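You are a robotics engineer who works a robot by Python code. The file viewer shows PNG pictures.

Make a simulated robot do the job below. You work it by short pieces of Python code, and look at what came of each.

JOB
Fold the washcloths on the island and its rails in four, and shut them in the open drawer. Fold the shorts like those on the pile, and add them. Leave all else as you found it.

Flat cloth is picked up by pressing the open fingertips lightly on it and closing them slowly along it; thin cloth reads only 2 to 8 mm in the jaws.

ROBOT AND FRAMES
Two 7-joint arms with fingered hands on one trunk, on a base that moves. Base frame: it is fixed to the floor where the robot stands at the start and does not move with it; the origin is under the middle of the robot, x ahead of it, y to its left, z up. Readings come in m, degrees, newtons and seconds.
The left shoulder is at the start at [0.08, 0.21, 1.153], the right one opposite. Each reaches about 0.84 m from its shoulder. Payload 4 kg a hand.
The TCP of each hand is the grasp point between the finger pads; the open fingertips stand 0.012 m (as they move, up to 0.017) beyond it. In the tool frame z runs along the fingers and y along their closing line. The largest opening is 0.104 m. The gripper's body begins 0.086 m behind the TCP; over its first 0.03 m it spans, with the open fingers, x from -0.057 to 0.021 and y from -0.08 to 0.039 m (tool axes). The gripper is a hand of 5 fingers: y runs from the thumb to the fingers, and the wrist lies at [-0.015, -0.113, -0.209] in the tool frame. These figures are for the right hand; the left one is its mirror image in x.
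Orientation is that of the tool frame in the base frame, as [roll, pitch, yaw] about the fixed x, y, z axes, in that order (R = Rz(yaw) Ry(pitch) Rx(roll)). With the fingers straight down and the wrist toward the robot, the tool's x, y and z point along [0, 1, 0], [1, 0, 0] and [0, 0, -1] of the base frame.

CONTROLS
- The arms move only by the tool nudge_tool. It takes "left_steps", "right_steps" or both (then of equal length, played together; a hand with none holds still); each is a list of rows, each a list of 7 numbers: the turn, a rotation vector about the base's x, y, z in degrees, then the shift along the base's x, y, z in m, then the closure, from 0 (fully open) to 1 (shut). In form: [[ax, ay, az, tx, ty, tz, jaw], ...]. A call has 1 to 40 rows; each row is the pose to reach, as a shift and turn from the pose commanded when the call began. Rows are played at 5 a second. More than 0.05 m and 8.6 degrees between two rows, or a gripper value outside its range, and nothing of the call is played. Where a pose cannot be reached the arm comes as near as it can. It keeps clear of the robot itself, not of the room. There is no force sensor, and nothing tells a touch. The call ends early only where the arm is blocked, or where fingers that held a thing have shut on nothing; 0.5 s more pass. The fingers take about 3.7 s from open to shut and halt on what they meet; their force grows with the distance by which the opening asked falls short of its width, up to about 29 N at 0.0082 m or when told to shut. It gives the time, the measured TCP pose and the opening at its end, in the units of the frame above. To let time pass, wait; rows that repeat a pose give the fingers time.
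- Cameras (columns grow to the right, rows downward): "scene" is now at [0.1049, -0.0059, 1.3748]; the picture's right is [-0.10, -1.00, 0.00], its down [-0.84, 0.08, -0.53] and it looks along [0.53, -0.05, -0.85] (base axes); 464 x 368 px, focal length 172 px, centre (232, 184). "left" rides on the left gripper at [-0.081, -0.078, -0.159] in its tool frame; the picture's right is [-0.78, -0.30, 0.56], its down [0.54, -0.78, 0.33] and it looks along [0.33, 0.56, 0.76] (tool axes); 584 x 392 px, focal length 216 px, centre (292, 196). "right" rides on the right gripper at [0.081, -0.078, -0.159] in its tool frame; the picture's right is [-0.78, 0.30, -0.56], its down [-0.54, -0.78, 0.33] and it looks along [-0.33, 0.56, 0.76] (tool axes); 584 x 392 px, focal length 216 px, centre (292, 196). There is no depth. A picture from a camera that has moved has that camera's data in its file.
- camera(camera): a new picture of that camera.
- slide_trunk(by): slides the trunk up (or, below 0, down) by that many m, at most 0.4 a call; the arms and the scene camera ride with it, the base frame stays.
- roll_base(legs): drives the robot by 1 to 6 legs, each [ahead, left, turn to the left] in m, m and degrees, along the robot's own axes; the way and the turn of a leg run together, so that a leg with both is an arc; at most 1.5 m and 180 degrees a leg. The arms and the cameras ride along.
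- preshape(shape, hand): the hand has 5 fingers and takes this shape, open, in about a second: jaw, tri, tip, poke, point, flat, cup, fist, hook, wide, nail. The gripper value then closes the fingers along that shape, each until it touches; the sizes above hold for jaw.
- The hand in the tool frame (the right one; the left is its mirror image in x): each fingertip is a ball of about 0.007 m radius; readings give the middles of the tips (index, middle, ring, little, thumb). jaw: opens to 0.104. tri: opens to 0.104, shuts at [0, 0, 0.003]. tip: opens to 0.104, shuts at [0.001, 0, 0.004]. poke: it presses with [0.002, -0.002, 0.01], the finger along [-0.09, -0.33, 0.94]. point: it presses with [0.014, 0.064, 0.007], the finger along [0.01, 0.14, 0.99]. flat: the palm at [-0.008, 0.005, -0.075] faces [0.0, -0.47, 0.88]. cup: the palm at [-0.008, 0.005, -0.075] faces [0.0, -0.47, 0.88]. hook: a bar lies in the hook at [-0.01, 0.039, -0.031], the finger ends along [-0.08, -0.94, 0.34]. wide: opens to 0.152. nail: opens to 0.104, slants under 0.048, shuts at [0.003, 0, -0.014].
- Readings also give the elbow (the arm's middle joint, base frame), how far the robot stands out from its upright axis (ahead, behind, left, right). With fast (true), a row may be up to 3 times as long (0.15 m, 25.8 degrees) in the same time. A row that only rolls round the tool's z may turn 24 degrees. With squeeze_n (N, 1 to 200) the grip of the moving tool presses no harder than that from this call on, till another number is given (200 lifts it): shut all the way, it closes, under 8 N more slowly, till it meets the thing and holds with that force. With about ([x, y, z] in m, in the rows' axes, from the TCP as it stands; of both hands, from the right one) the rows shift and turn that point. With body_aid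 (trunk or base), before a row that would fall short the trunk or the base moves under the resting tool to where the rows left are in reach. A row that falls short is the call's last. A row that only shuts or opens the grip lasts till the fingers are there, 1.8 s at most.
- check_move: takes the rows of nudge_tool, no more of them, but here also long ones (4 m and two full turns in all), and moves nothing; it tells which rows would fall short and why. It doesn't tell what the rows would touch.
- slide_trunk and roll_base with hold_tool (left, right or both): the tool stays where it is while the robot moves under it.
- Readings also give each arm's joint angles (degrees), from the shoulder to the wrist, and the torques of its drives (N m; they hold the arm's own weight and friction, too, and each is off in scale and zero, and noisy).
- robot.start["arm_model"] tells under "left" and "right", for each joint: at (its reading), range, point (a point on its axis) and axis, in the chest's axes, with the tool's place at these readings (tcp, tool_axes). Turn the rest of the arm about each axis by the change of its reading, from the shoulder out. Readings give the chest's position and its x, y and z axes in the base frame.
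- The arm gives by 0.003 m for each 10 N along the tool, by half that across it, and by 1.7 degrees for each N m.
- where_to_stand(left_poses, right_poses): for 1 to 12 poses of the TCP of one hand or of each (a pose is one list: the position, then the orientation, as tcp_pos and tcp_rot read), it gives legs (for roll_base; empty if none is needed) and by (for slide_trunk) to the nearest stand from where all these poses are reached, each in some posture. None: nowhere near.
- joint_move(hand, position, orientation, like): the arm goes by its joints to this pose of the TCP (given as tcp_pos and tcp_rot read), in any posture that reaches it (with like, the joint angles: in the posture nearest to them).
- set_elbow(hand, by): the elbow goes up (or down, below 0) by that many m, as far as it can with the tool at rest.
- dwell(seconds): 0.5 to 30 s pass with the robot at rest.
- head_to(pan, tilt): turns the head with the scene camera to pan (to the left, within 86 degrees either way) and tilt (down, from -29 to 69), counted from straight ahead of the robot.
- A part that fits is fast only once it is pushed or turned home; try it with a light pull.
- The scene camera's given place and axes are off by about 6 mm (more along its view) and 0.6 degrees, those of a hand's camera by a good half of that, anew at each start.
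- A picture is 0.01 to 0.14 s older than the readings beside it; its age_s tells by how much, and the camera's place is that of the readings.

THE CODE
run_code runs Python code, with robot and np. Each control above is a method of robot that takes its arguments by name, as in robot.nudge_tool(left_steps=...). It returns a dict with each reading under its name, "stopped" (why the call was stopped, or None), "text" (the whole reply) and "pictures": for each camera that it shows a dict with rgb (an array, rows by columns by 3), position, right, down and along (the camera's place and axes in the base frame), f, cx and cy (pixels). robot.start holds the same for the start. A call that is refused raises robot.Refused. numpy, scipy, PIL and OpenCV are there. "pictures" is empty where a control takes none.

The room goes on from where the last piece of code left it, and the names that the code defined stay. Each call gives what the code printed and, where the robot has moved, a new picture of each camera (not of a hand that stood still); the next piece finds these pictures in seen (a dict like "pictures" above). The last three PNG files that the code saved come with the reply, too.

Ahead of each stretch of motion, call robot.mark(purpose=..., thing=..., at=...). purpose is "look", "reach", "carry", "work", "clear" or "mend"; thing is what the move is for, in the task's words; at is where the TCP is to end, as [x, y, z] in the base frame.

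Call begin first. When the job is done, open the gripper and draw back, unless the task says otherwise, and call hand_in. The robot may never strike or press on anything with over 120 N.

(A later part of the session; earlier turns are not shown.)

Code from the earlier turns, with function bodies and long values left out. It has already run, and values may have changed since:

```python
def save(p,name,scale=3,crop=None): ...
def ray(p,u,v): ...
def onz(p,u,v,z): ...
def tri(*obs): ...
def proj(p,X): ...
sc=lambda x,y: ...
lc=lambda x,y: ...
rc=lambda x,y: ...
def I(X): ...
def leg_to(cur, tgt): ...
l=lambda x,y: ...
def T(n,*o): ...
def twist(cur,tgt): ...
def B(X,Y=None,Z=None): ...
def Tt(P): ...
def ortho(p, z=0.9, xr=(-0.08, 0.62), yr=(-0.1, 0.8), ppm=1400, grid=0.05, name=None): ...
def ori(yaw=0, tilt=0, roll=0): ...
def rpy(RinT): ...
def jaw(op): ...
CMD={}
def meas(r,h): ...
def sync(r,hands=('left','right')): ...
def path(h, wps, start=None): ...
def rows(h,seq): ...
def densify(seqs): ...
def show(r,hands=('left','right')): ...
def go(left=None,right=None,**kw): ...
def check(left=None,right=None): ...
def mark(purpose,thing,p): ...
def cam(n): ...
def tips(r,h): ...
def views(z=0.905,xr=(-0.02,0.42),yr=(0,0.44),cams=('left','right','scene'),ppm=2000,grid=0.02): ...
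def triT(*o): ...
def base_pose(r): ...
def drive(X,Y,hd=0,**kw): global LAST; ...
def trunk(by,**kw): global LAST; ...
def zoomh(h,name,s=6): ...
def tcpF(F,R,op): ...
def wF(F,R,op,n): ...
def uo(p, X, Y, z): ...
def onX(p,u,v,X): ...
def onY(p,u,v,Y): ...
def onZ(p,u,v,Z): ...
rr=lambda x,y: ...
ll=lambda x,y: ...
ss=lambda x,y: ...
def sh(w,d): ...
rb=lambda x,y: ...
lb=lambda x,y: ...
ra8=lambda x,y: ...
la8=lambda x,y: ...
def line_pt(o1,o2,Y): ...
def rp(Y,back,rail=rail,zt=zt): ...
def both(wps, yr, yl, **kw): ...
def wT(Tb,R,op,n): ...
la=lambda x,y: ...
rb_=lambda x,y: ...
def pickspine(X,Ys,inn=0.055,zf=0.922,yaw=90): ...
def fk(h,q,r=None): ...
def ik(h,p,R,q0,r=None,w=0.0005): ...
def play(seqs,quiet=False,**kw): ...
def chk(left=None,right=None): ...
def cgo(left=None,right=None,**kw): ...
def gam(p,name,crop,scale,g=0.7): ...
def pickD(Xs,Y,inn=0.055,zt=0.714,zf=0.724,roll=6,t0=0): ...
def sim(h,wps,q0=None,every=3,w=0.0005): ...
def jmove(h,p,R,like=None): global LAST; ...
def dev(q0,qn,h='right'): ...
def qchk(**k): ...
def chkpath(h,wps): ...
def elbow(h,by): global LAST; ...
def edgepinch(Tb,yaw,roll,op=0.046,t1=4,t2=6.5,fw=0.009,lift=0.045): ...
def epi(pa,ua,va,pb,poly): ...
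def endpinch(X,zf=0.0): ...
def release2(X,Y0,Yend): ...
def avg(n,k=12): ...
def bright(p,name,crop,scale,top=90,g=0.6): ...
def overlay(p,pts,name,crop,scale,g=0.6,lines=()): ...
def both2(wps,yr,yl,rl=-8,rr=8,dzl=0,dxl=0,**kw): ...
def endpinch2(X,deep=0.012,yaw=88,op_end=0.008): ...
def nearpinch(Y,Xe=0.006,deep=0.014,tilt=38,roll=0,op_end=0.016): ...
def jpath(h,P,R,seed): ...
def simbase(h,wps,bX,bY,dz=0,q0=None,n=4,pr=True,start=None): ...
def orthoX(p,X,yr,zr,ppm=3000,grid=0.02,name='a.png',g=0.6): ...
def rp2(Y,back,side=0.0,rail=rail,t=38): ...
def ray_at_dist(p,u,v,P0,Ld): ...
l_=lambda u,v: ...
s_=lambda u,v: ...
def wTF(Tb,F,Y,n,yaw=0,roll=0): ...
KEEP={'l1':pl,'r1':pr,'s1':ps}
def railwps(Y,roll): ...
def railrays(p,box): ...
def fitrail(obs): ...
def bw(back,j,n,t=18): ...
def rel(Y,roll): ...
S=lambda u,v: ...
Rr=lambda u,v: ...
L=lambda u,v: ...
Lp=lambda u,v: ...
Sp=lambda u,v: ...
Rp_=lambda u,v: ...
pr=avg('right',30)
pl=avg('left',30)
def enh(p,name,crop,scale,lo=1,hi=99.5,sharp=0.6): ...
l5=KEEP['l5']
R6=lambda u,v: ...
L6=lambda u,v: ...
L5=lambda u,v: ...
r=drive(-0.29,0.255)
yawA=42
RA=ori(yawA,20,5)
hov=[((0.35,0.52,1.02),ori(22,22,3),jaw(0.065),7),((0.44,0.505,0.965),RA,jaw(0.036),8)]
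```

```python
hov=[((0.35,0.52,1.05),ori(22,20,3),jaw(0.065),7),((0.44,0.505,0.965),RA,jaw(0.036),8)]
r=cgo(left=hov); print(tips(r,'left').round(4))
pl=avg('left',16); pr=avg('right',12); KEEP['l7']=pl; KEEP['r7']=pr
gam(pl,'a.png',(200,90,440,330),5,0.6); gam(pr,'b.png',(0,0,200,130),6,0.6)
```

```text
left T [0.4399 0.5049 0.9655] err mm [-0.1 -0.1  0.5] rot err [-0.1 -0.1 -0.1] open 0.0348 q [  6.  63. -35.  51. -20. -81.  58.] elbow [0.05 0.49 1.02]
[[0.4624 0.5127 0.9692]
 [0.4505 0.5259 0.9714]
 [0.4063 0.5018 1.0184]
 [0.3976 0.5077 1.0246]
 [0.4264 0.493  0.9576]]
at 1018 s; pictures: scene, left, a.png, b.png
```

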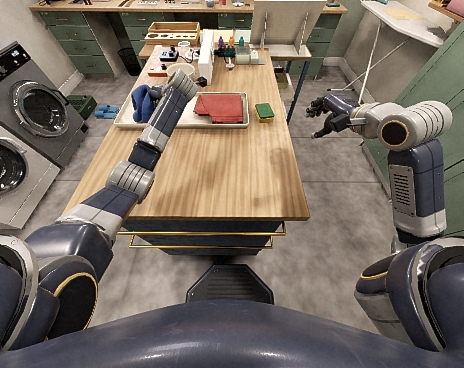

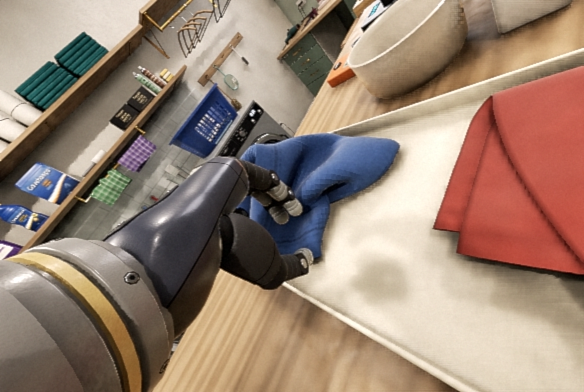

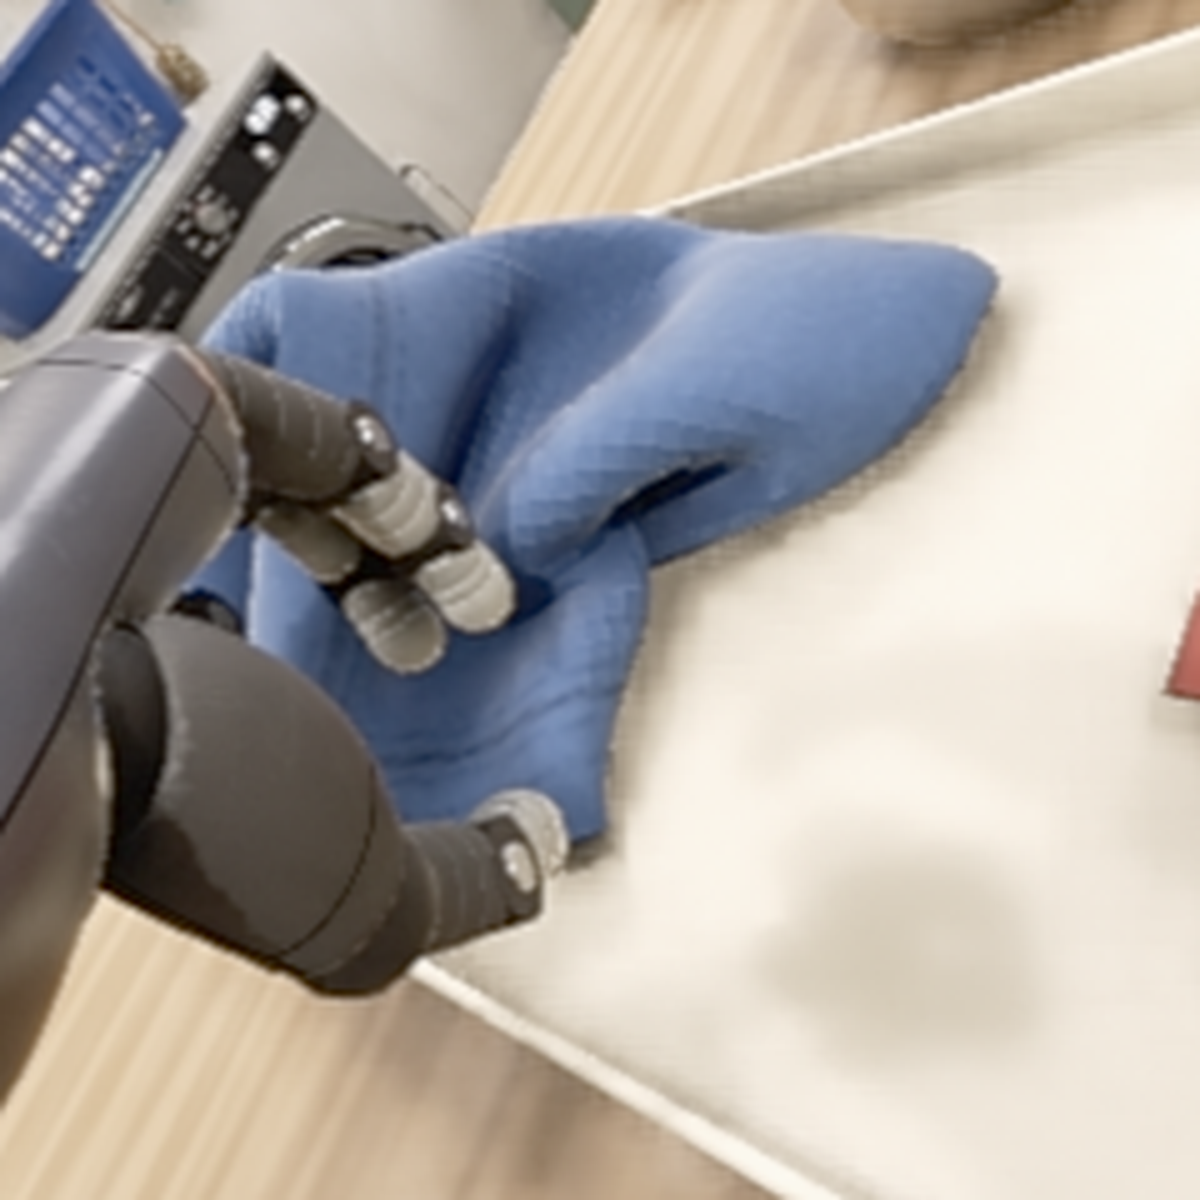

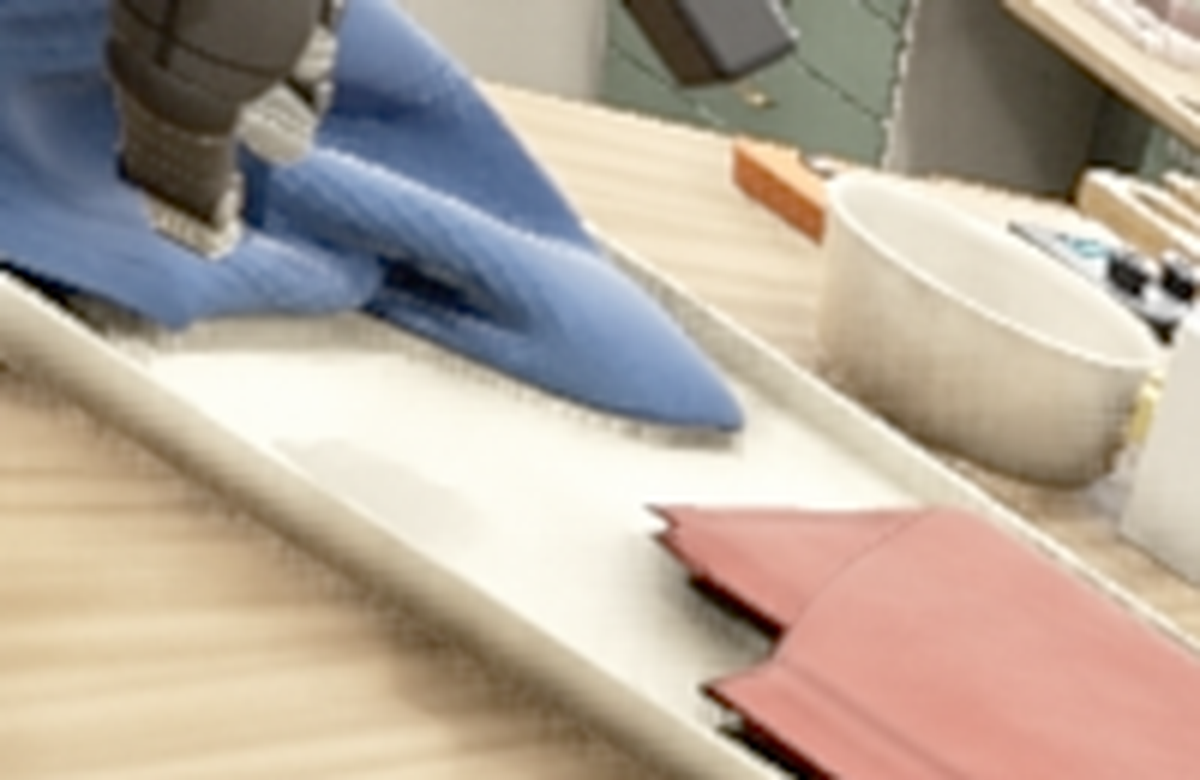

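```python
L7=lambda u,v:(pl,200+u/5,90+v/5); R7=lambda u,v:(pr,u/6,v/6)
print('A',triT(L7(603,837),R7(182,329)))
r6=KEEP['r6']
print('A',triT(L7(603,837),(r6,120+75.7,65+91.7)))
poly=[(182/6,329/6),(215/6,316/6),(270/6,313/6),(330/6,311/6),(362/6,303/6),(380/6,275/6)]
for u,v in ((604,780),(614,715),(632,655),(646,600)):
    print(epi(pl,200+u/5,90+v/5,pr,poly))
print('lobe edge',[epi(pl,200+u/5,90+v/5,pr,[(365/6,310/6),(480/6,360/6),(600/6,408/6),(740/6,432/6)]) for u,v in ((700,548),(850,478),(940,395))])
enh(pl,'a.png',(280,180,360,280),12); gam(pr,'b.png',(0,25,90,70),14,0.6)
```

```text
A (array([0.437, 0.519, 0.914]), [0.0032, 0.0032])
A (array([0.441, 0.525, 0.909]), [0.003, 0.003])
(array([0.445, 0.501, 0.934]), 0.0)
(array([0.46 , 0.509, 0.931]), 0.0)
(array([0.471, 0.506, 0.936]), 0.0002)
(array([0.488, 0.524, 0.925]), 0.0025)
lobe edge [(array([0.507, 0.518, 0.918]), 0.0002), (array([0.523, 0.484, 0.921]), 0.0001), (array([0.538, 0.467, 0.925]), 0.0001)]
at 1018 s; pictures: a.png, b.png
```

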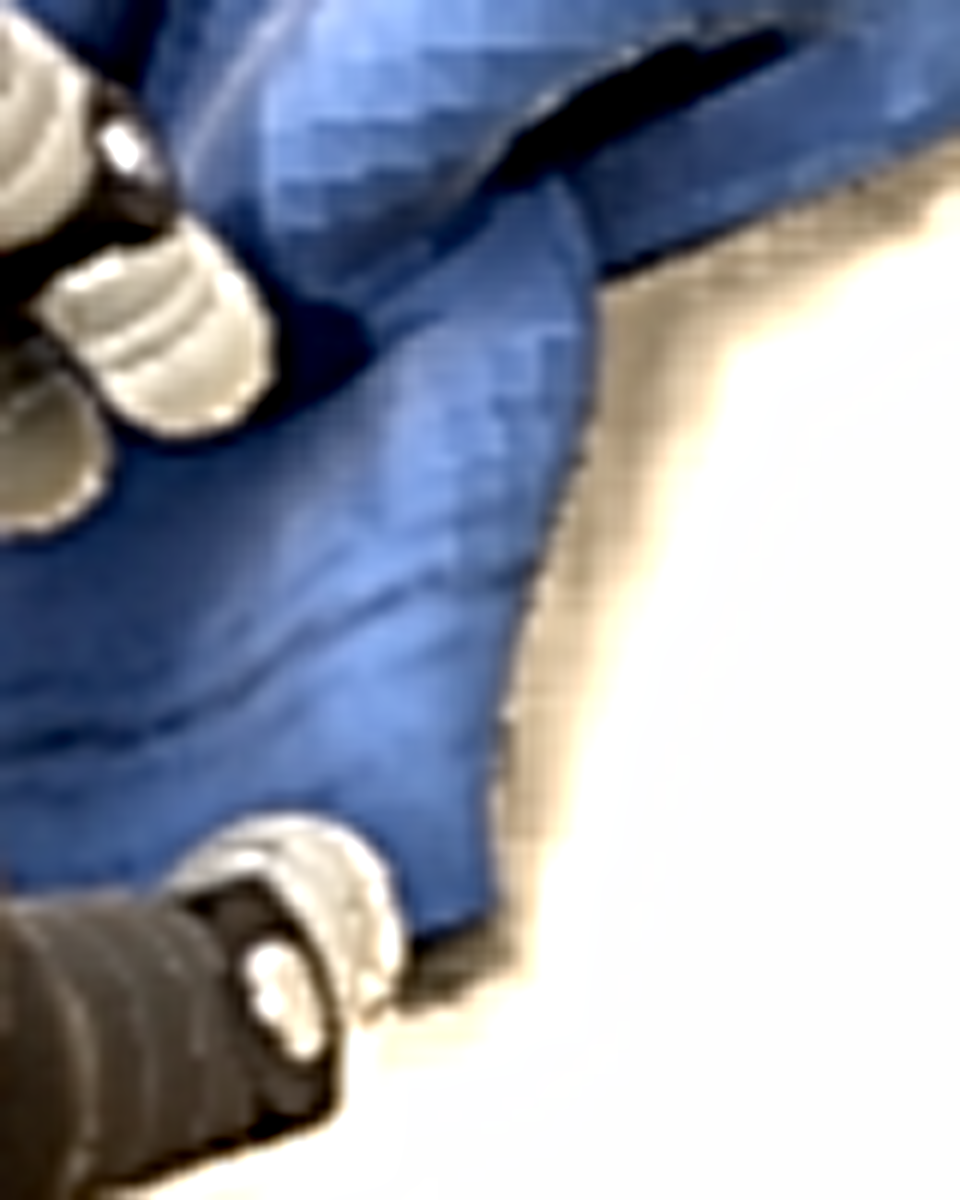

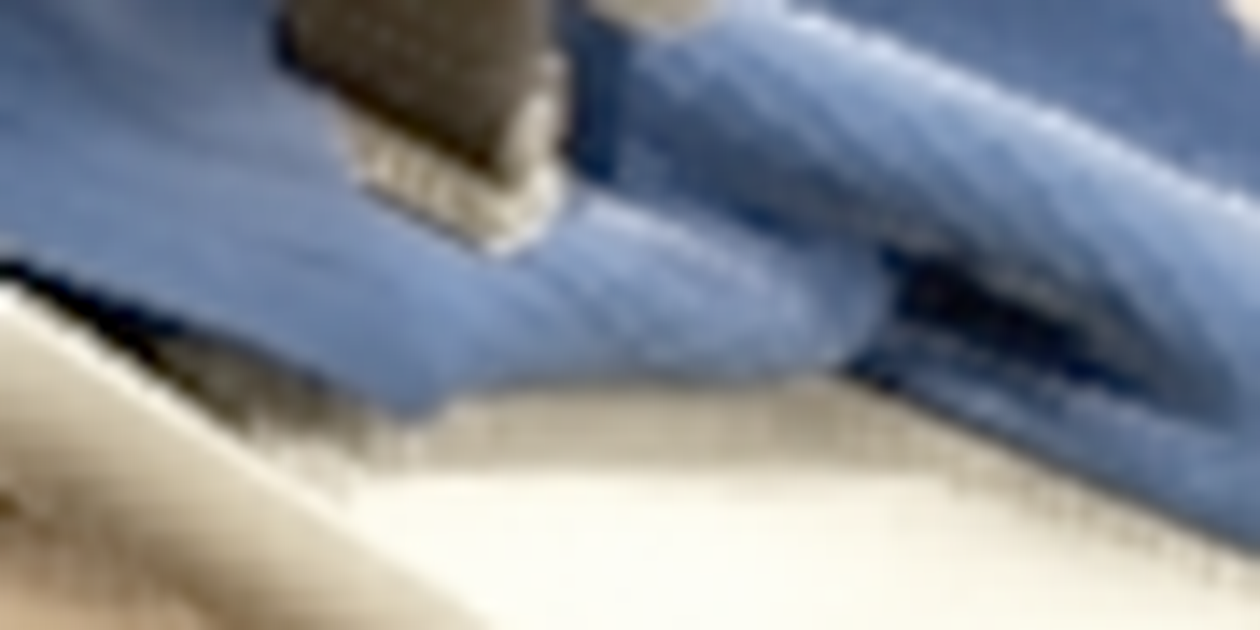

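```python
print(onZ(pl,280+492/12,180+915/12,0.913).round(4),onZ(pl,280+535/12,180+572/12,0.922).round(4),onZ(pl,280+535/12,180+572/12,0.916).round(4))
print('rim',onZ(pl,200+420/5,90+962/5,0.927).round(3),onZ(pl,200+800/5,90+1188/5,0.927).round(3))
l6=KEEP['l6']
print(triT((pl,280+492/12,180+915/12),(l6,395+1283/8,328/8)),triT((pl,280+535/12,180+572/12),(l6,395+1085/8,308/8)))
save(pl,'a.png',2)
```

```text
[0.4402 0.5166 0.913 ] [0.4688 0.5193 0.922 ] [0.471  0.5257 0.916 ]
rim [0.4   0.537 0.927] [0.4   0.443 0.927]
(array([0.443, 0.522, 0.91 ]), [0.0022, 0.0022]) (array([0.472, 0.527, 0.918]), [0.0023, 0.0023])
at 1018 s; pictures: a.png
```

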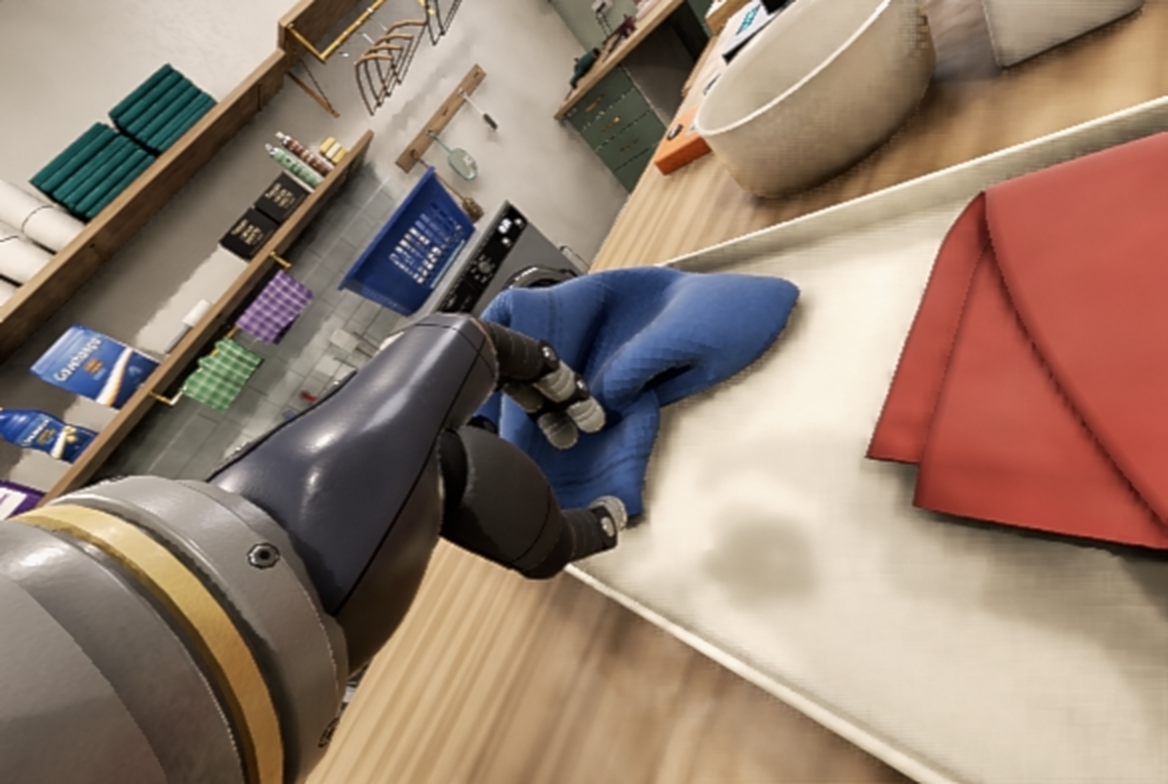

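```python
RA=ori(54,26,3)
app=[wT((0.447,0.498,0.928),RA,0.042,4),wT((0.449,0.502,0.9125),RA,0.042,3),wT((0.456,0.522,0.9125),RA,0.029,5)]
r=cgo(left=app); print(tips(r,'left').round(4))
pl=avg('left',12); pr=avg('right',12)
gam(pl,'a.png',(230,150,390,310),7,0.6); gam(pr,'b.png',(0,0,120,90),9,0.6)
```

```text
left T [0.4669 0.5365 0.9239] err mm [ 0.2  0.  -0.7] rot err [ 0.1 -0.  -0. ] open 0.023 q [  1.  67. -36.  28. -29. -74.  78.] elbow [0.06 0.47 1.04]
[[0.4848 0.5458 0.9275]
 [0.4708 0.5569 0.9298]
 [0.4313 0.5217 0.9757]
 [0.418  0.5256 0.9811]
 [0.4599 0.5273 0.9161]]
at 1021 s; pictures: scene, left, a.png, b.png
```

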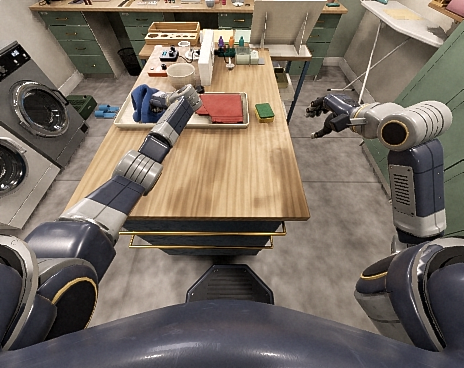

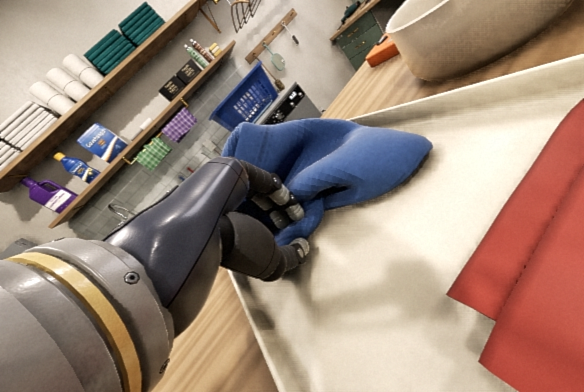

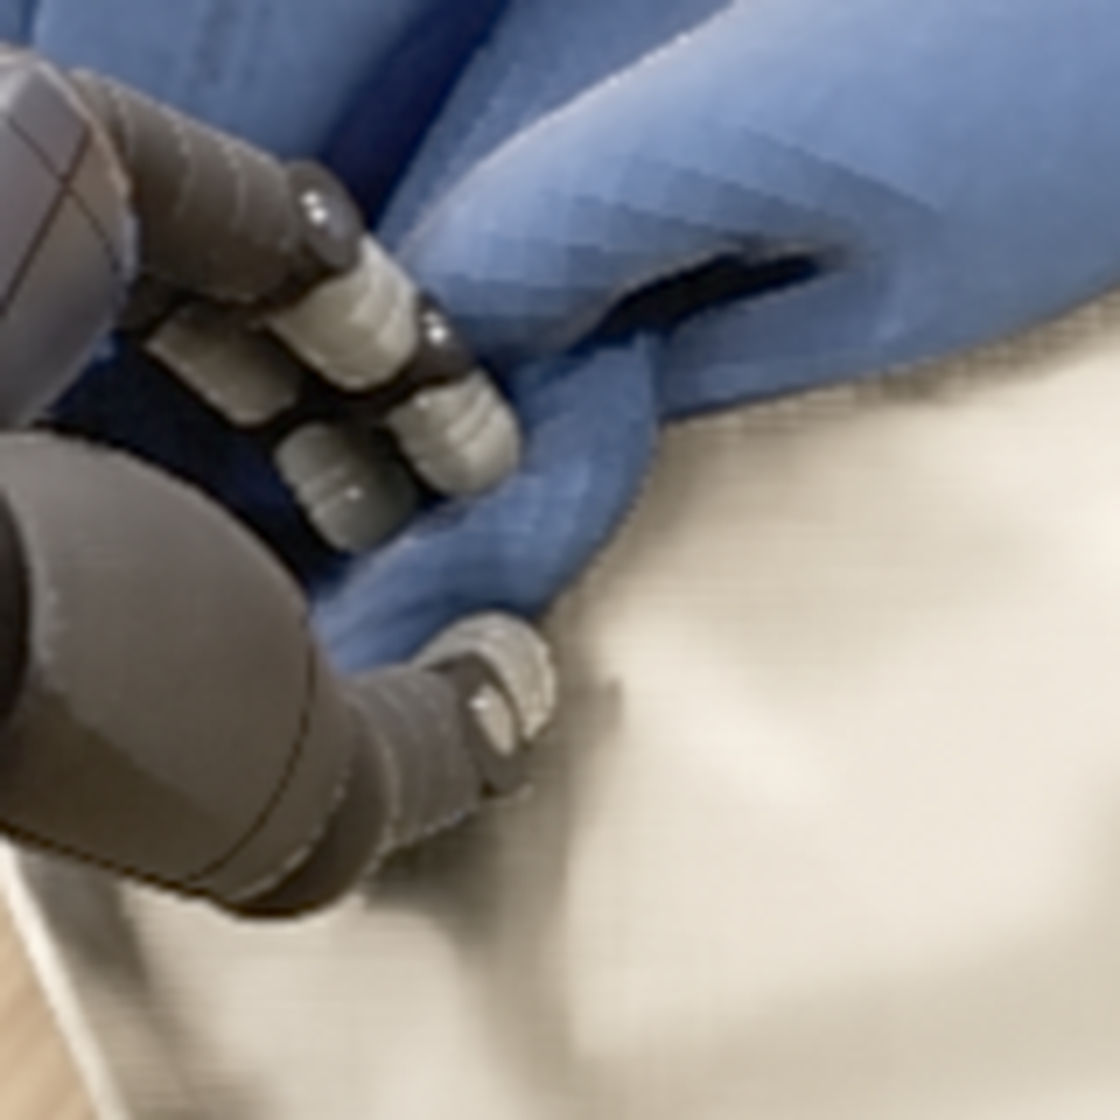

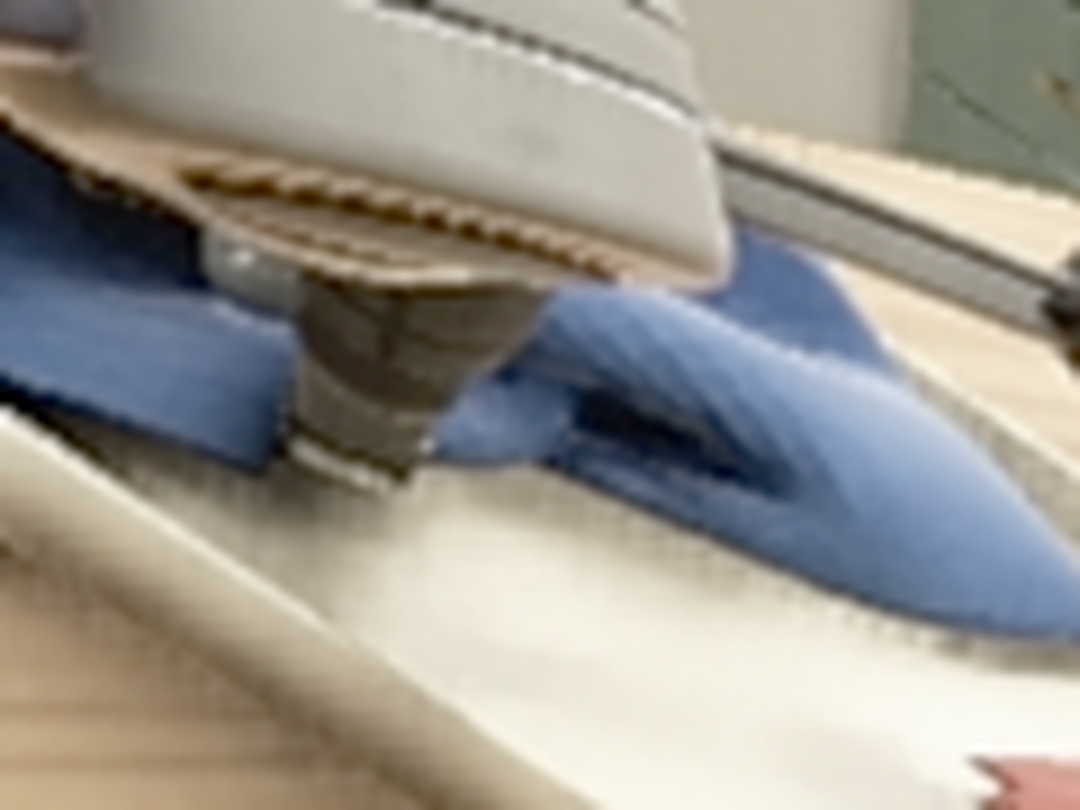

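```python
p_=CMD['left'][0]
r=cgo(left=[(p_+[-0.001,-0.001,-0.003],RA,jaw(0.012),4),(p_+[-0.001,-0.001,-0.003],RA,1,3),(None,None,1,1),(p_+[-0.008,-0.01,0.045],RA,1,4)],squeeze_n=14); print(tips(r,'left').round(4))
pl=avg('left',12); pr=avg('right',12)
gam(pl,'a.png',(210,130,410,330),6,0.6); gam(pr,'b.png',(0,0,140,100),8,0.6)
```

```text
left T [0.4591 0.5269 0.9692] err mm [ 0.4  0.4 -0.4] rot err [ 0.1 -0.  -0. ] open 0.008 q [  2.  68. -35.  36. -28. -80.  73.] elbow [0.06 0.47 1.05]
[[0.4718 0.5306 0.9699]
 [0.4572 0.5391 0.9717]
 [0.4232 0.5129 1.0275]
 [0.4108 0.517  1.031 ]
 [0.4583 0.5229 0.9667]]
at 1024 s; pictures: scene, left, a.png, b.png
```

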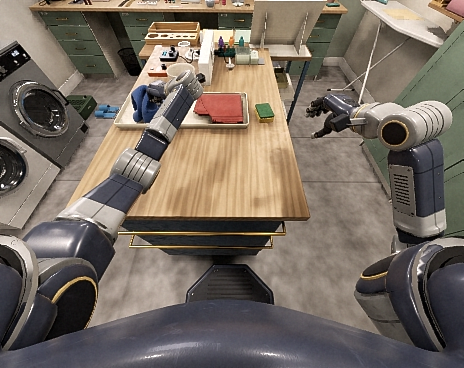

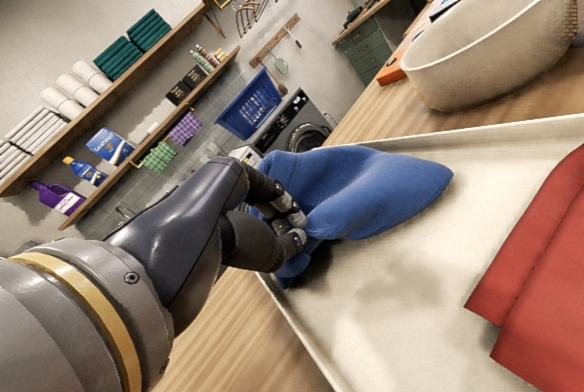

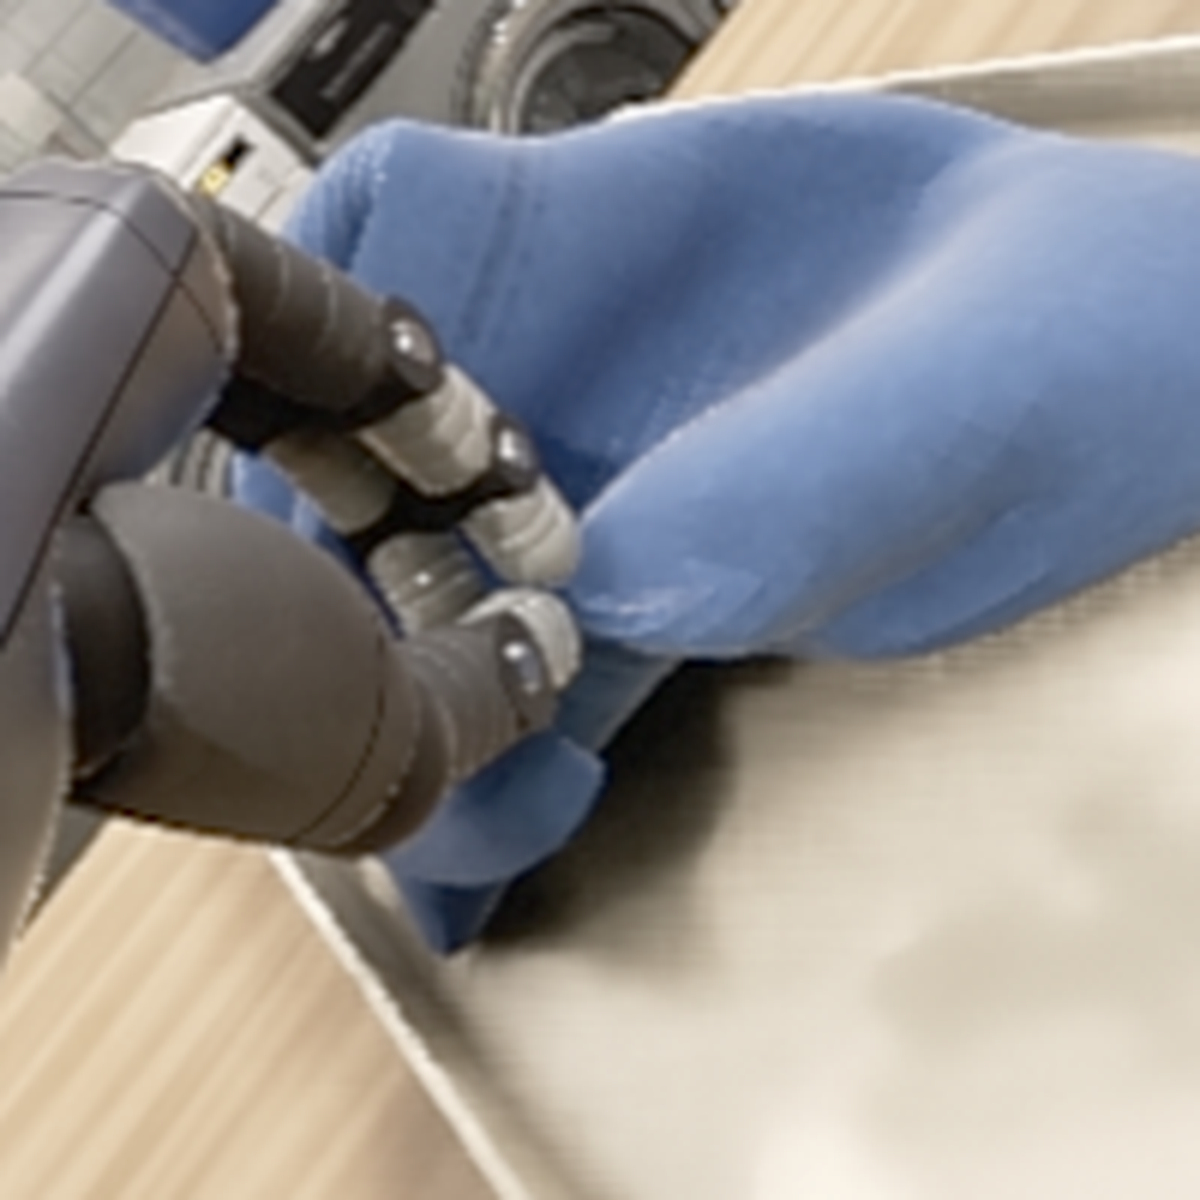

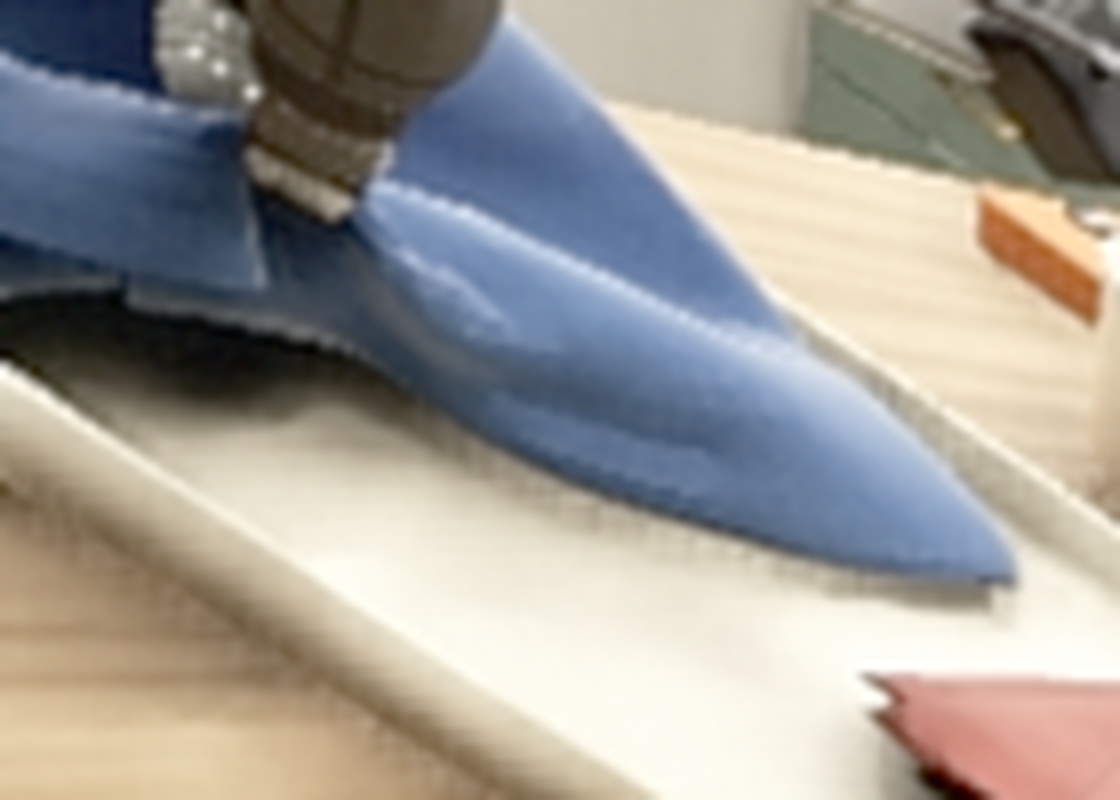

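```python
mark('carry','shorts',(0.27,0.55,1.22))
w=[((0.44,0.53,1.05),ori(45,26,0),1,5),((0.385,0.54,1.15),ori(28,28,-6),1,7)]
sim('left',w+[((0.28,0.55,1.25),ori(5,35,-15),1,8)],every=4)
r=cgo(left=w); print(tips(r,'left').round(4))
pl=avg('left',6); pr=avg('right',6); ps=avg('scene',6)
gam(pl,'a.png',(180,110,480,392),4,0.6); gam(ps,'b.png',(90,20,230,150),8,0.7)
```

```text
[0.45 0.53 1.03] [  8.  66. -34.  54. -23. -82.  59.] 0.0 elb [0.05 0.5  1.04] wr [0.3  0.4  1.17]
[0.42 0.53 1.09] [ 15.  65. -31.  71. -14. -83.  45.] 0.0 elb [0.04 0.53 1.04] wr [0.25 0.43 1.23]
[0.38 0.54 1.15] [ 21.  66. -26.  85.  -1. -85.  32.] 0.0 elb [0.03 0.56 1.04] wr [0.19 0.48 1.28]
[0.32 0.55 1.21] [ 29.  68. -16.  97.  19. -91.  20.] 0.0 elb [0.02 0.59 1.05] wr [0.11 0.54 1.33]
[0.28 0.55 1.25] [ 33.  69.  -6.  99.  39. -94.  10.] 0.0 elb [0.02 0.6  1.05] wr [0.07 0.6  1.35]
left T [0.3853 0.5409 1.1491] err mm [ 0.3  0.9 -0.9] rot err [ 0.1 -0.   0. ] open 0.004 q [ 22.  66. -27.  85.  -0. -86.  33.] elbow [0.03 0.56 1.04]
[[0.3984 0.5373 1.1507]
 [0.3877 0.5521 1.15  ]
 [0.3421 0.5529 1.2027]
 [0.3332 0.5629 1.2043]
 [0.3835 0.537  1.1454]]
at 1028 s; pictures: scene, left, a.png, b.png
```

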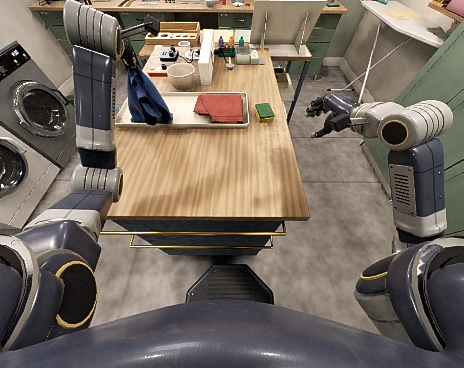

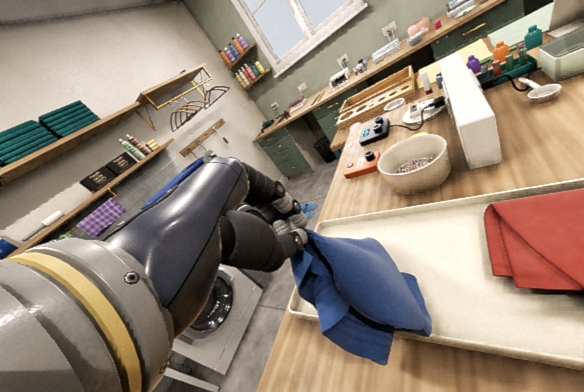

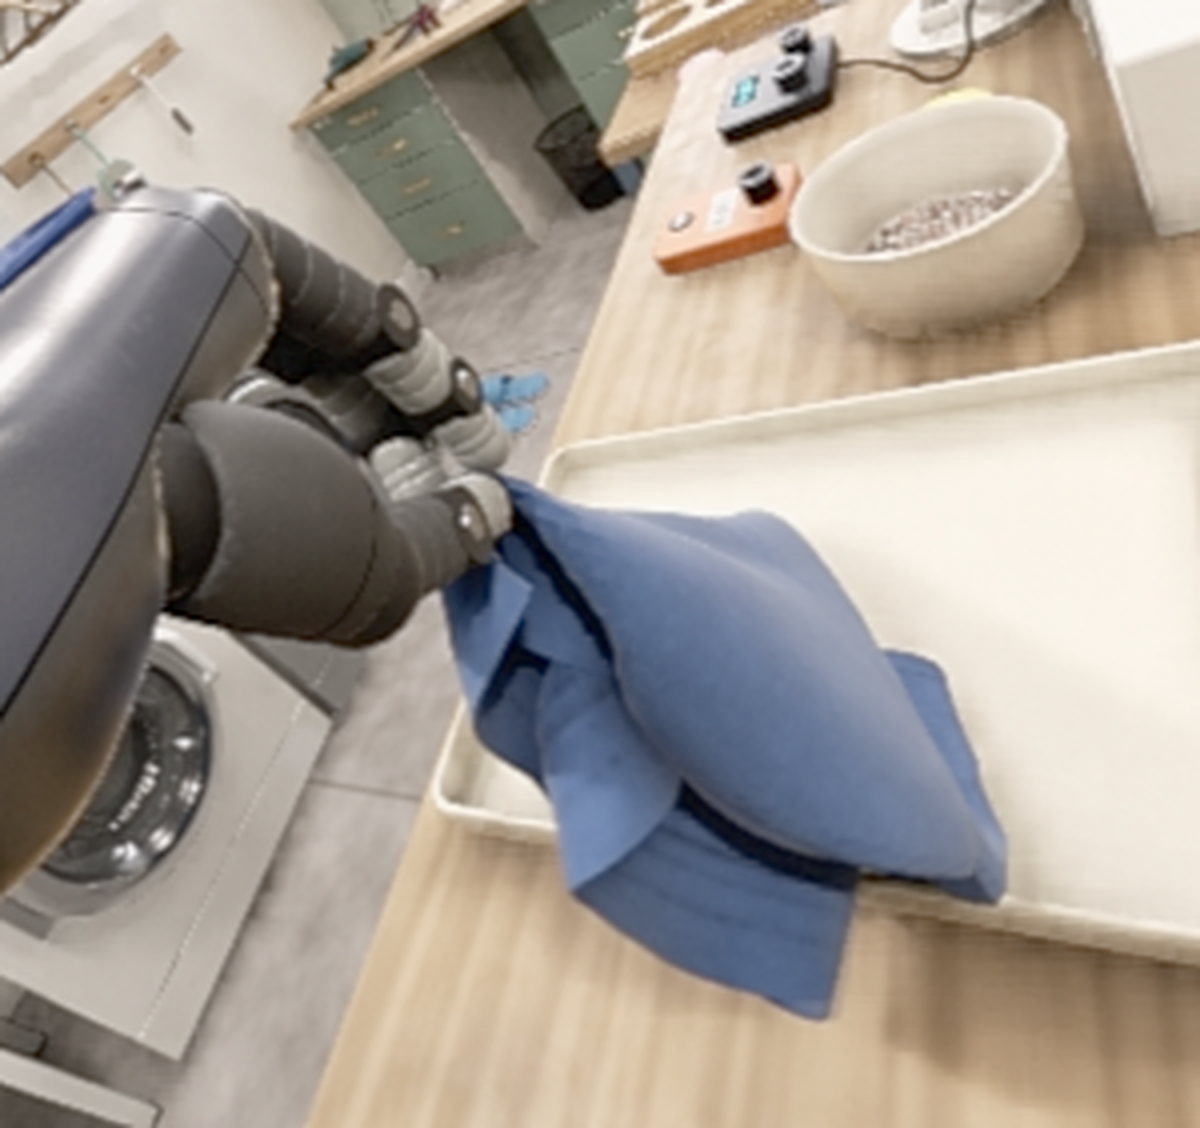

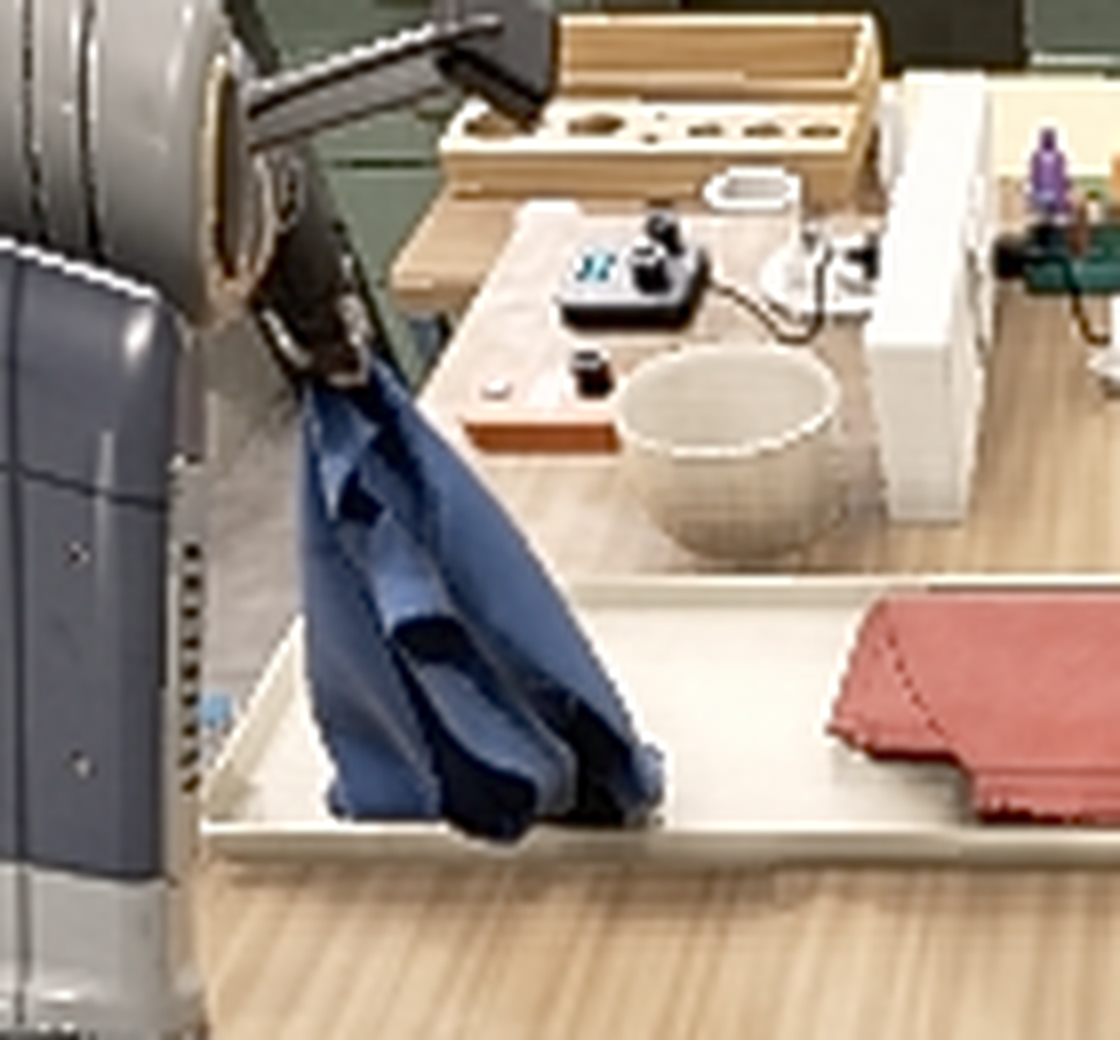

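```python
w=[((0.335,0.52,1.215),ori(15,32,-8),1,6),((0.27,0.49,1.245),ori(5,36,-10),1,6)]
r=cgo(left=w,squeeze_n=20); print(tips(r,'left').round(4))
pl=avg('left',6); pr=avg('right',6); ps=avg('scene',6)
gam(pl,'a.png',(180,110,480,392),4,0.55); gam(ps,'b.png',(90,0,230,180),7,0.55)
```

```text
left T [0.2699 0.4912 1.2443] err mm [-0.1  1.2 -0.7] rot err [ 0.2 -0.1  0. ] open 0.0018 q [ 28.  69. -14. 108.  29. -98.  18.] elbow [0.03 0.59 1.05]
[[0.2794 0.4844 1.2475]
 [0.2738 0.5006 1.2444]
 [0.2287 0.5228 1.291 ]
 [0.2247 0.5357 1.2915]
 [0.2679 0.4889 1.2405]]
at 1034 s; pictures: scene, left, a.png, b.png
```

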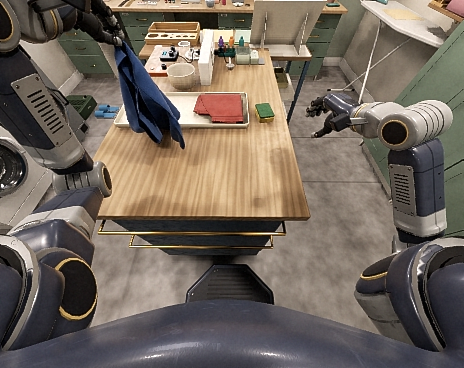

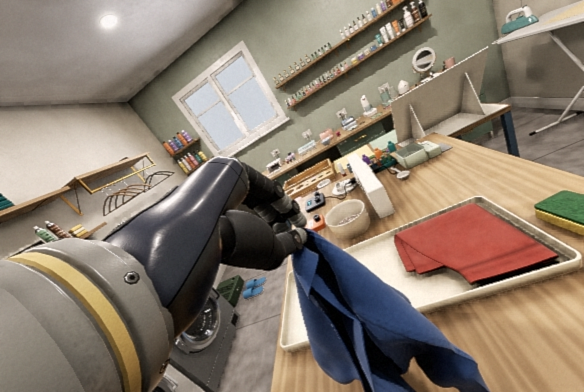

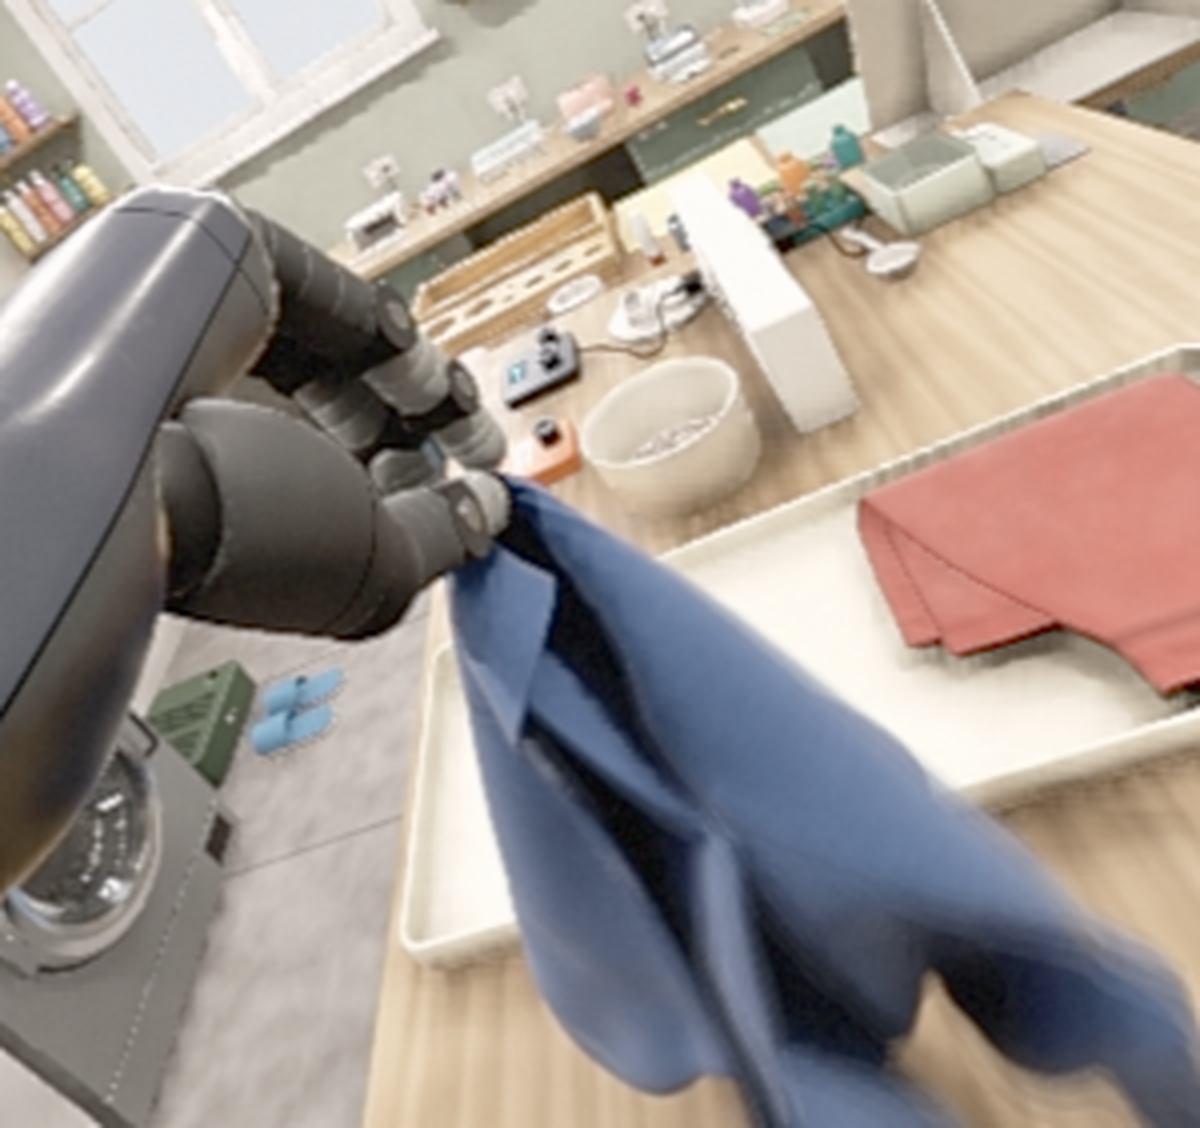

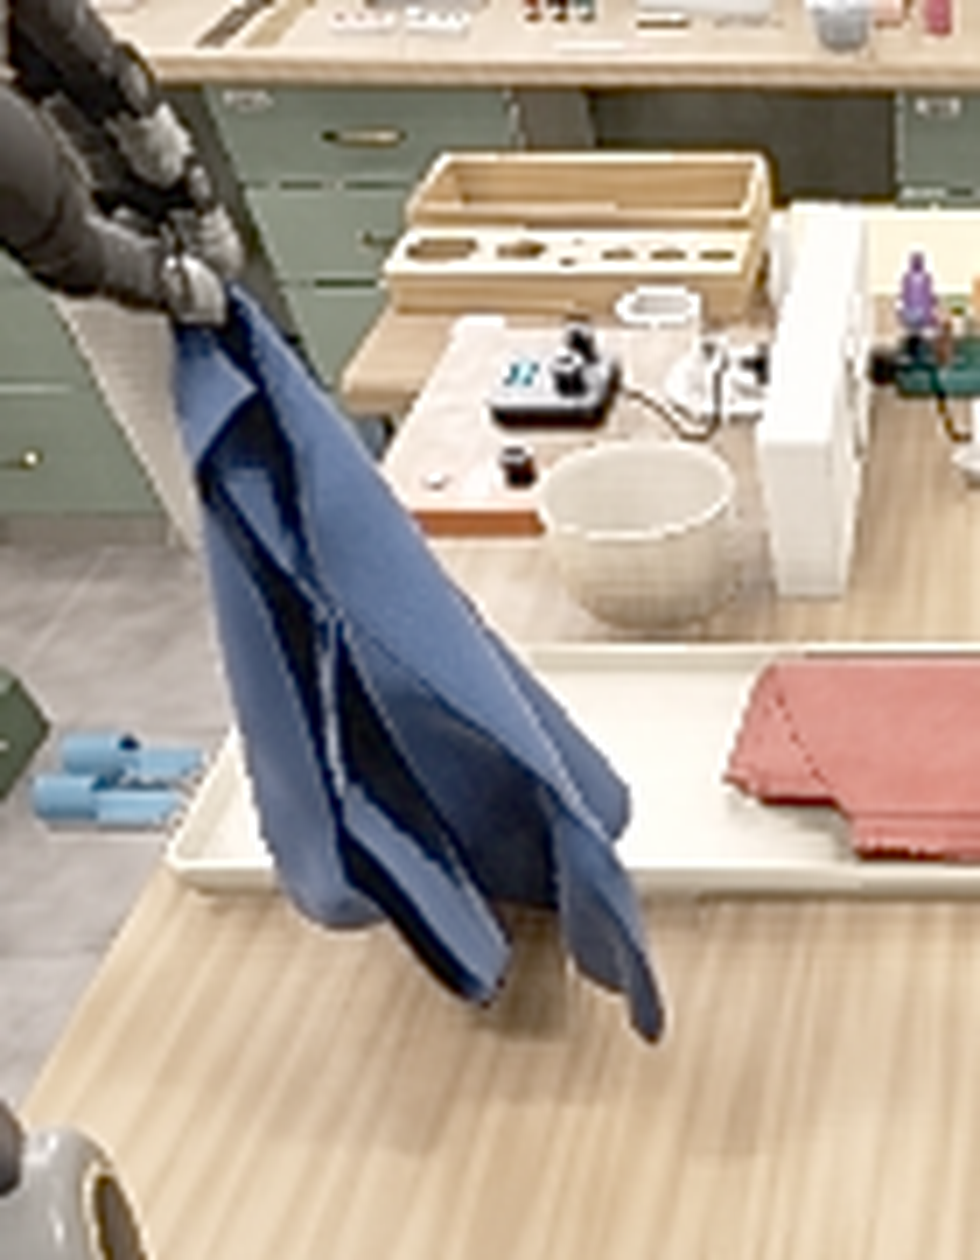

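```python
ps=avg('scene',4); pl=avg('left',4); pr=avg('right',4)
enh(ps,'a.png',(105,30,205,165),9,sharp=0.4); enh(pl,'b.png',(270,215,520,392),5,sharp=0.4); save(pr,'c.png',2)
```

```text
at 1034 s; pictures: a.png, b.png, c.png
```

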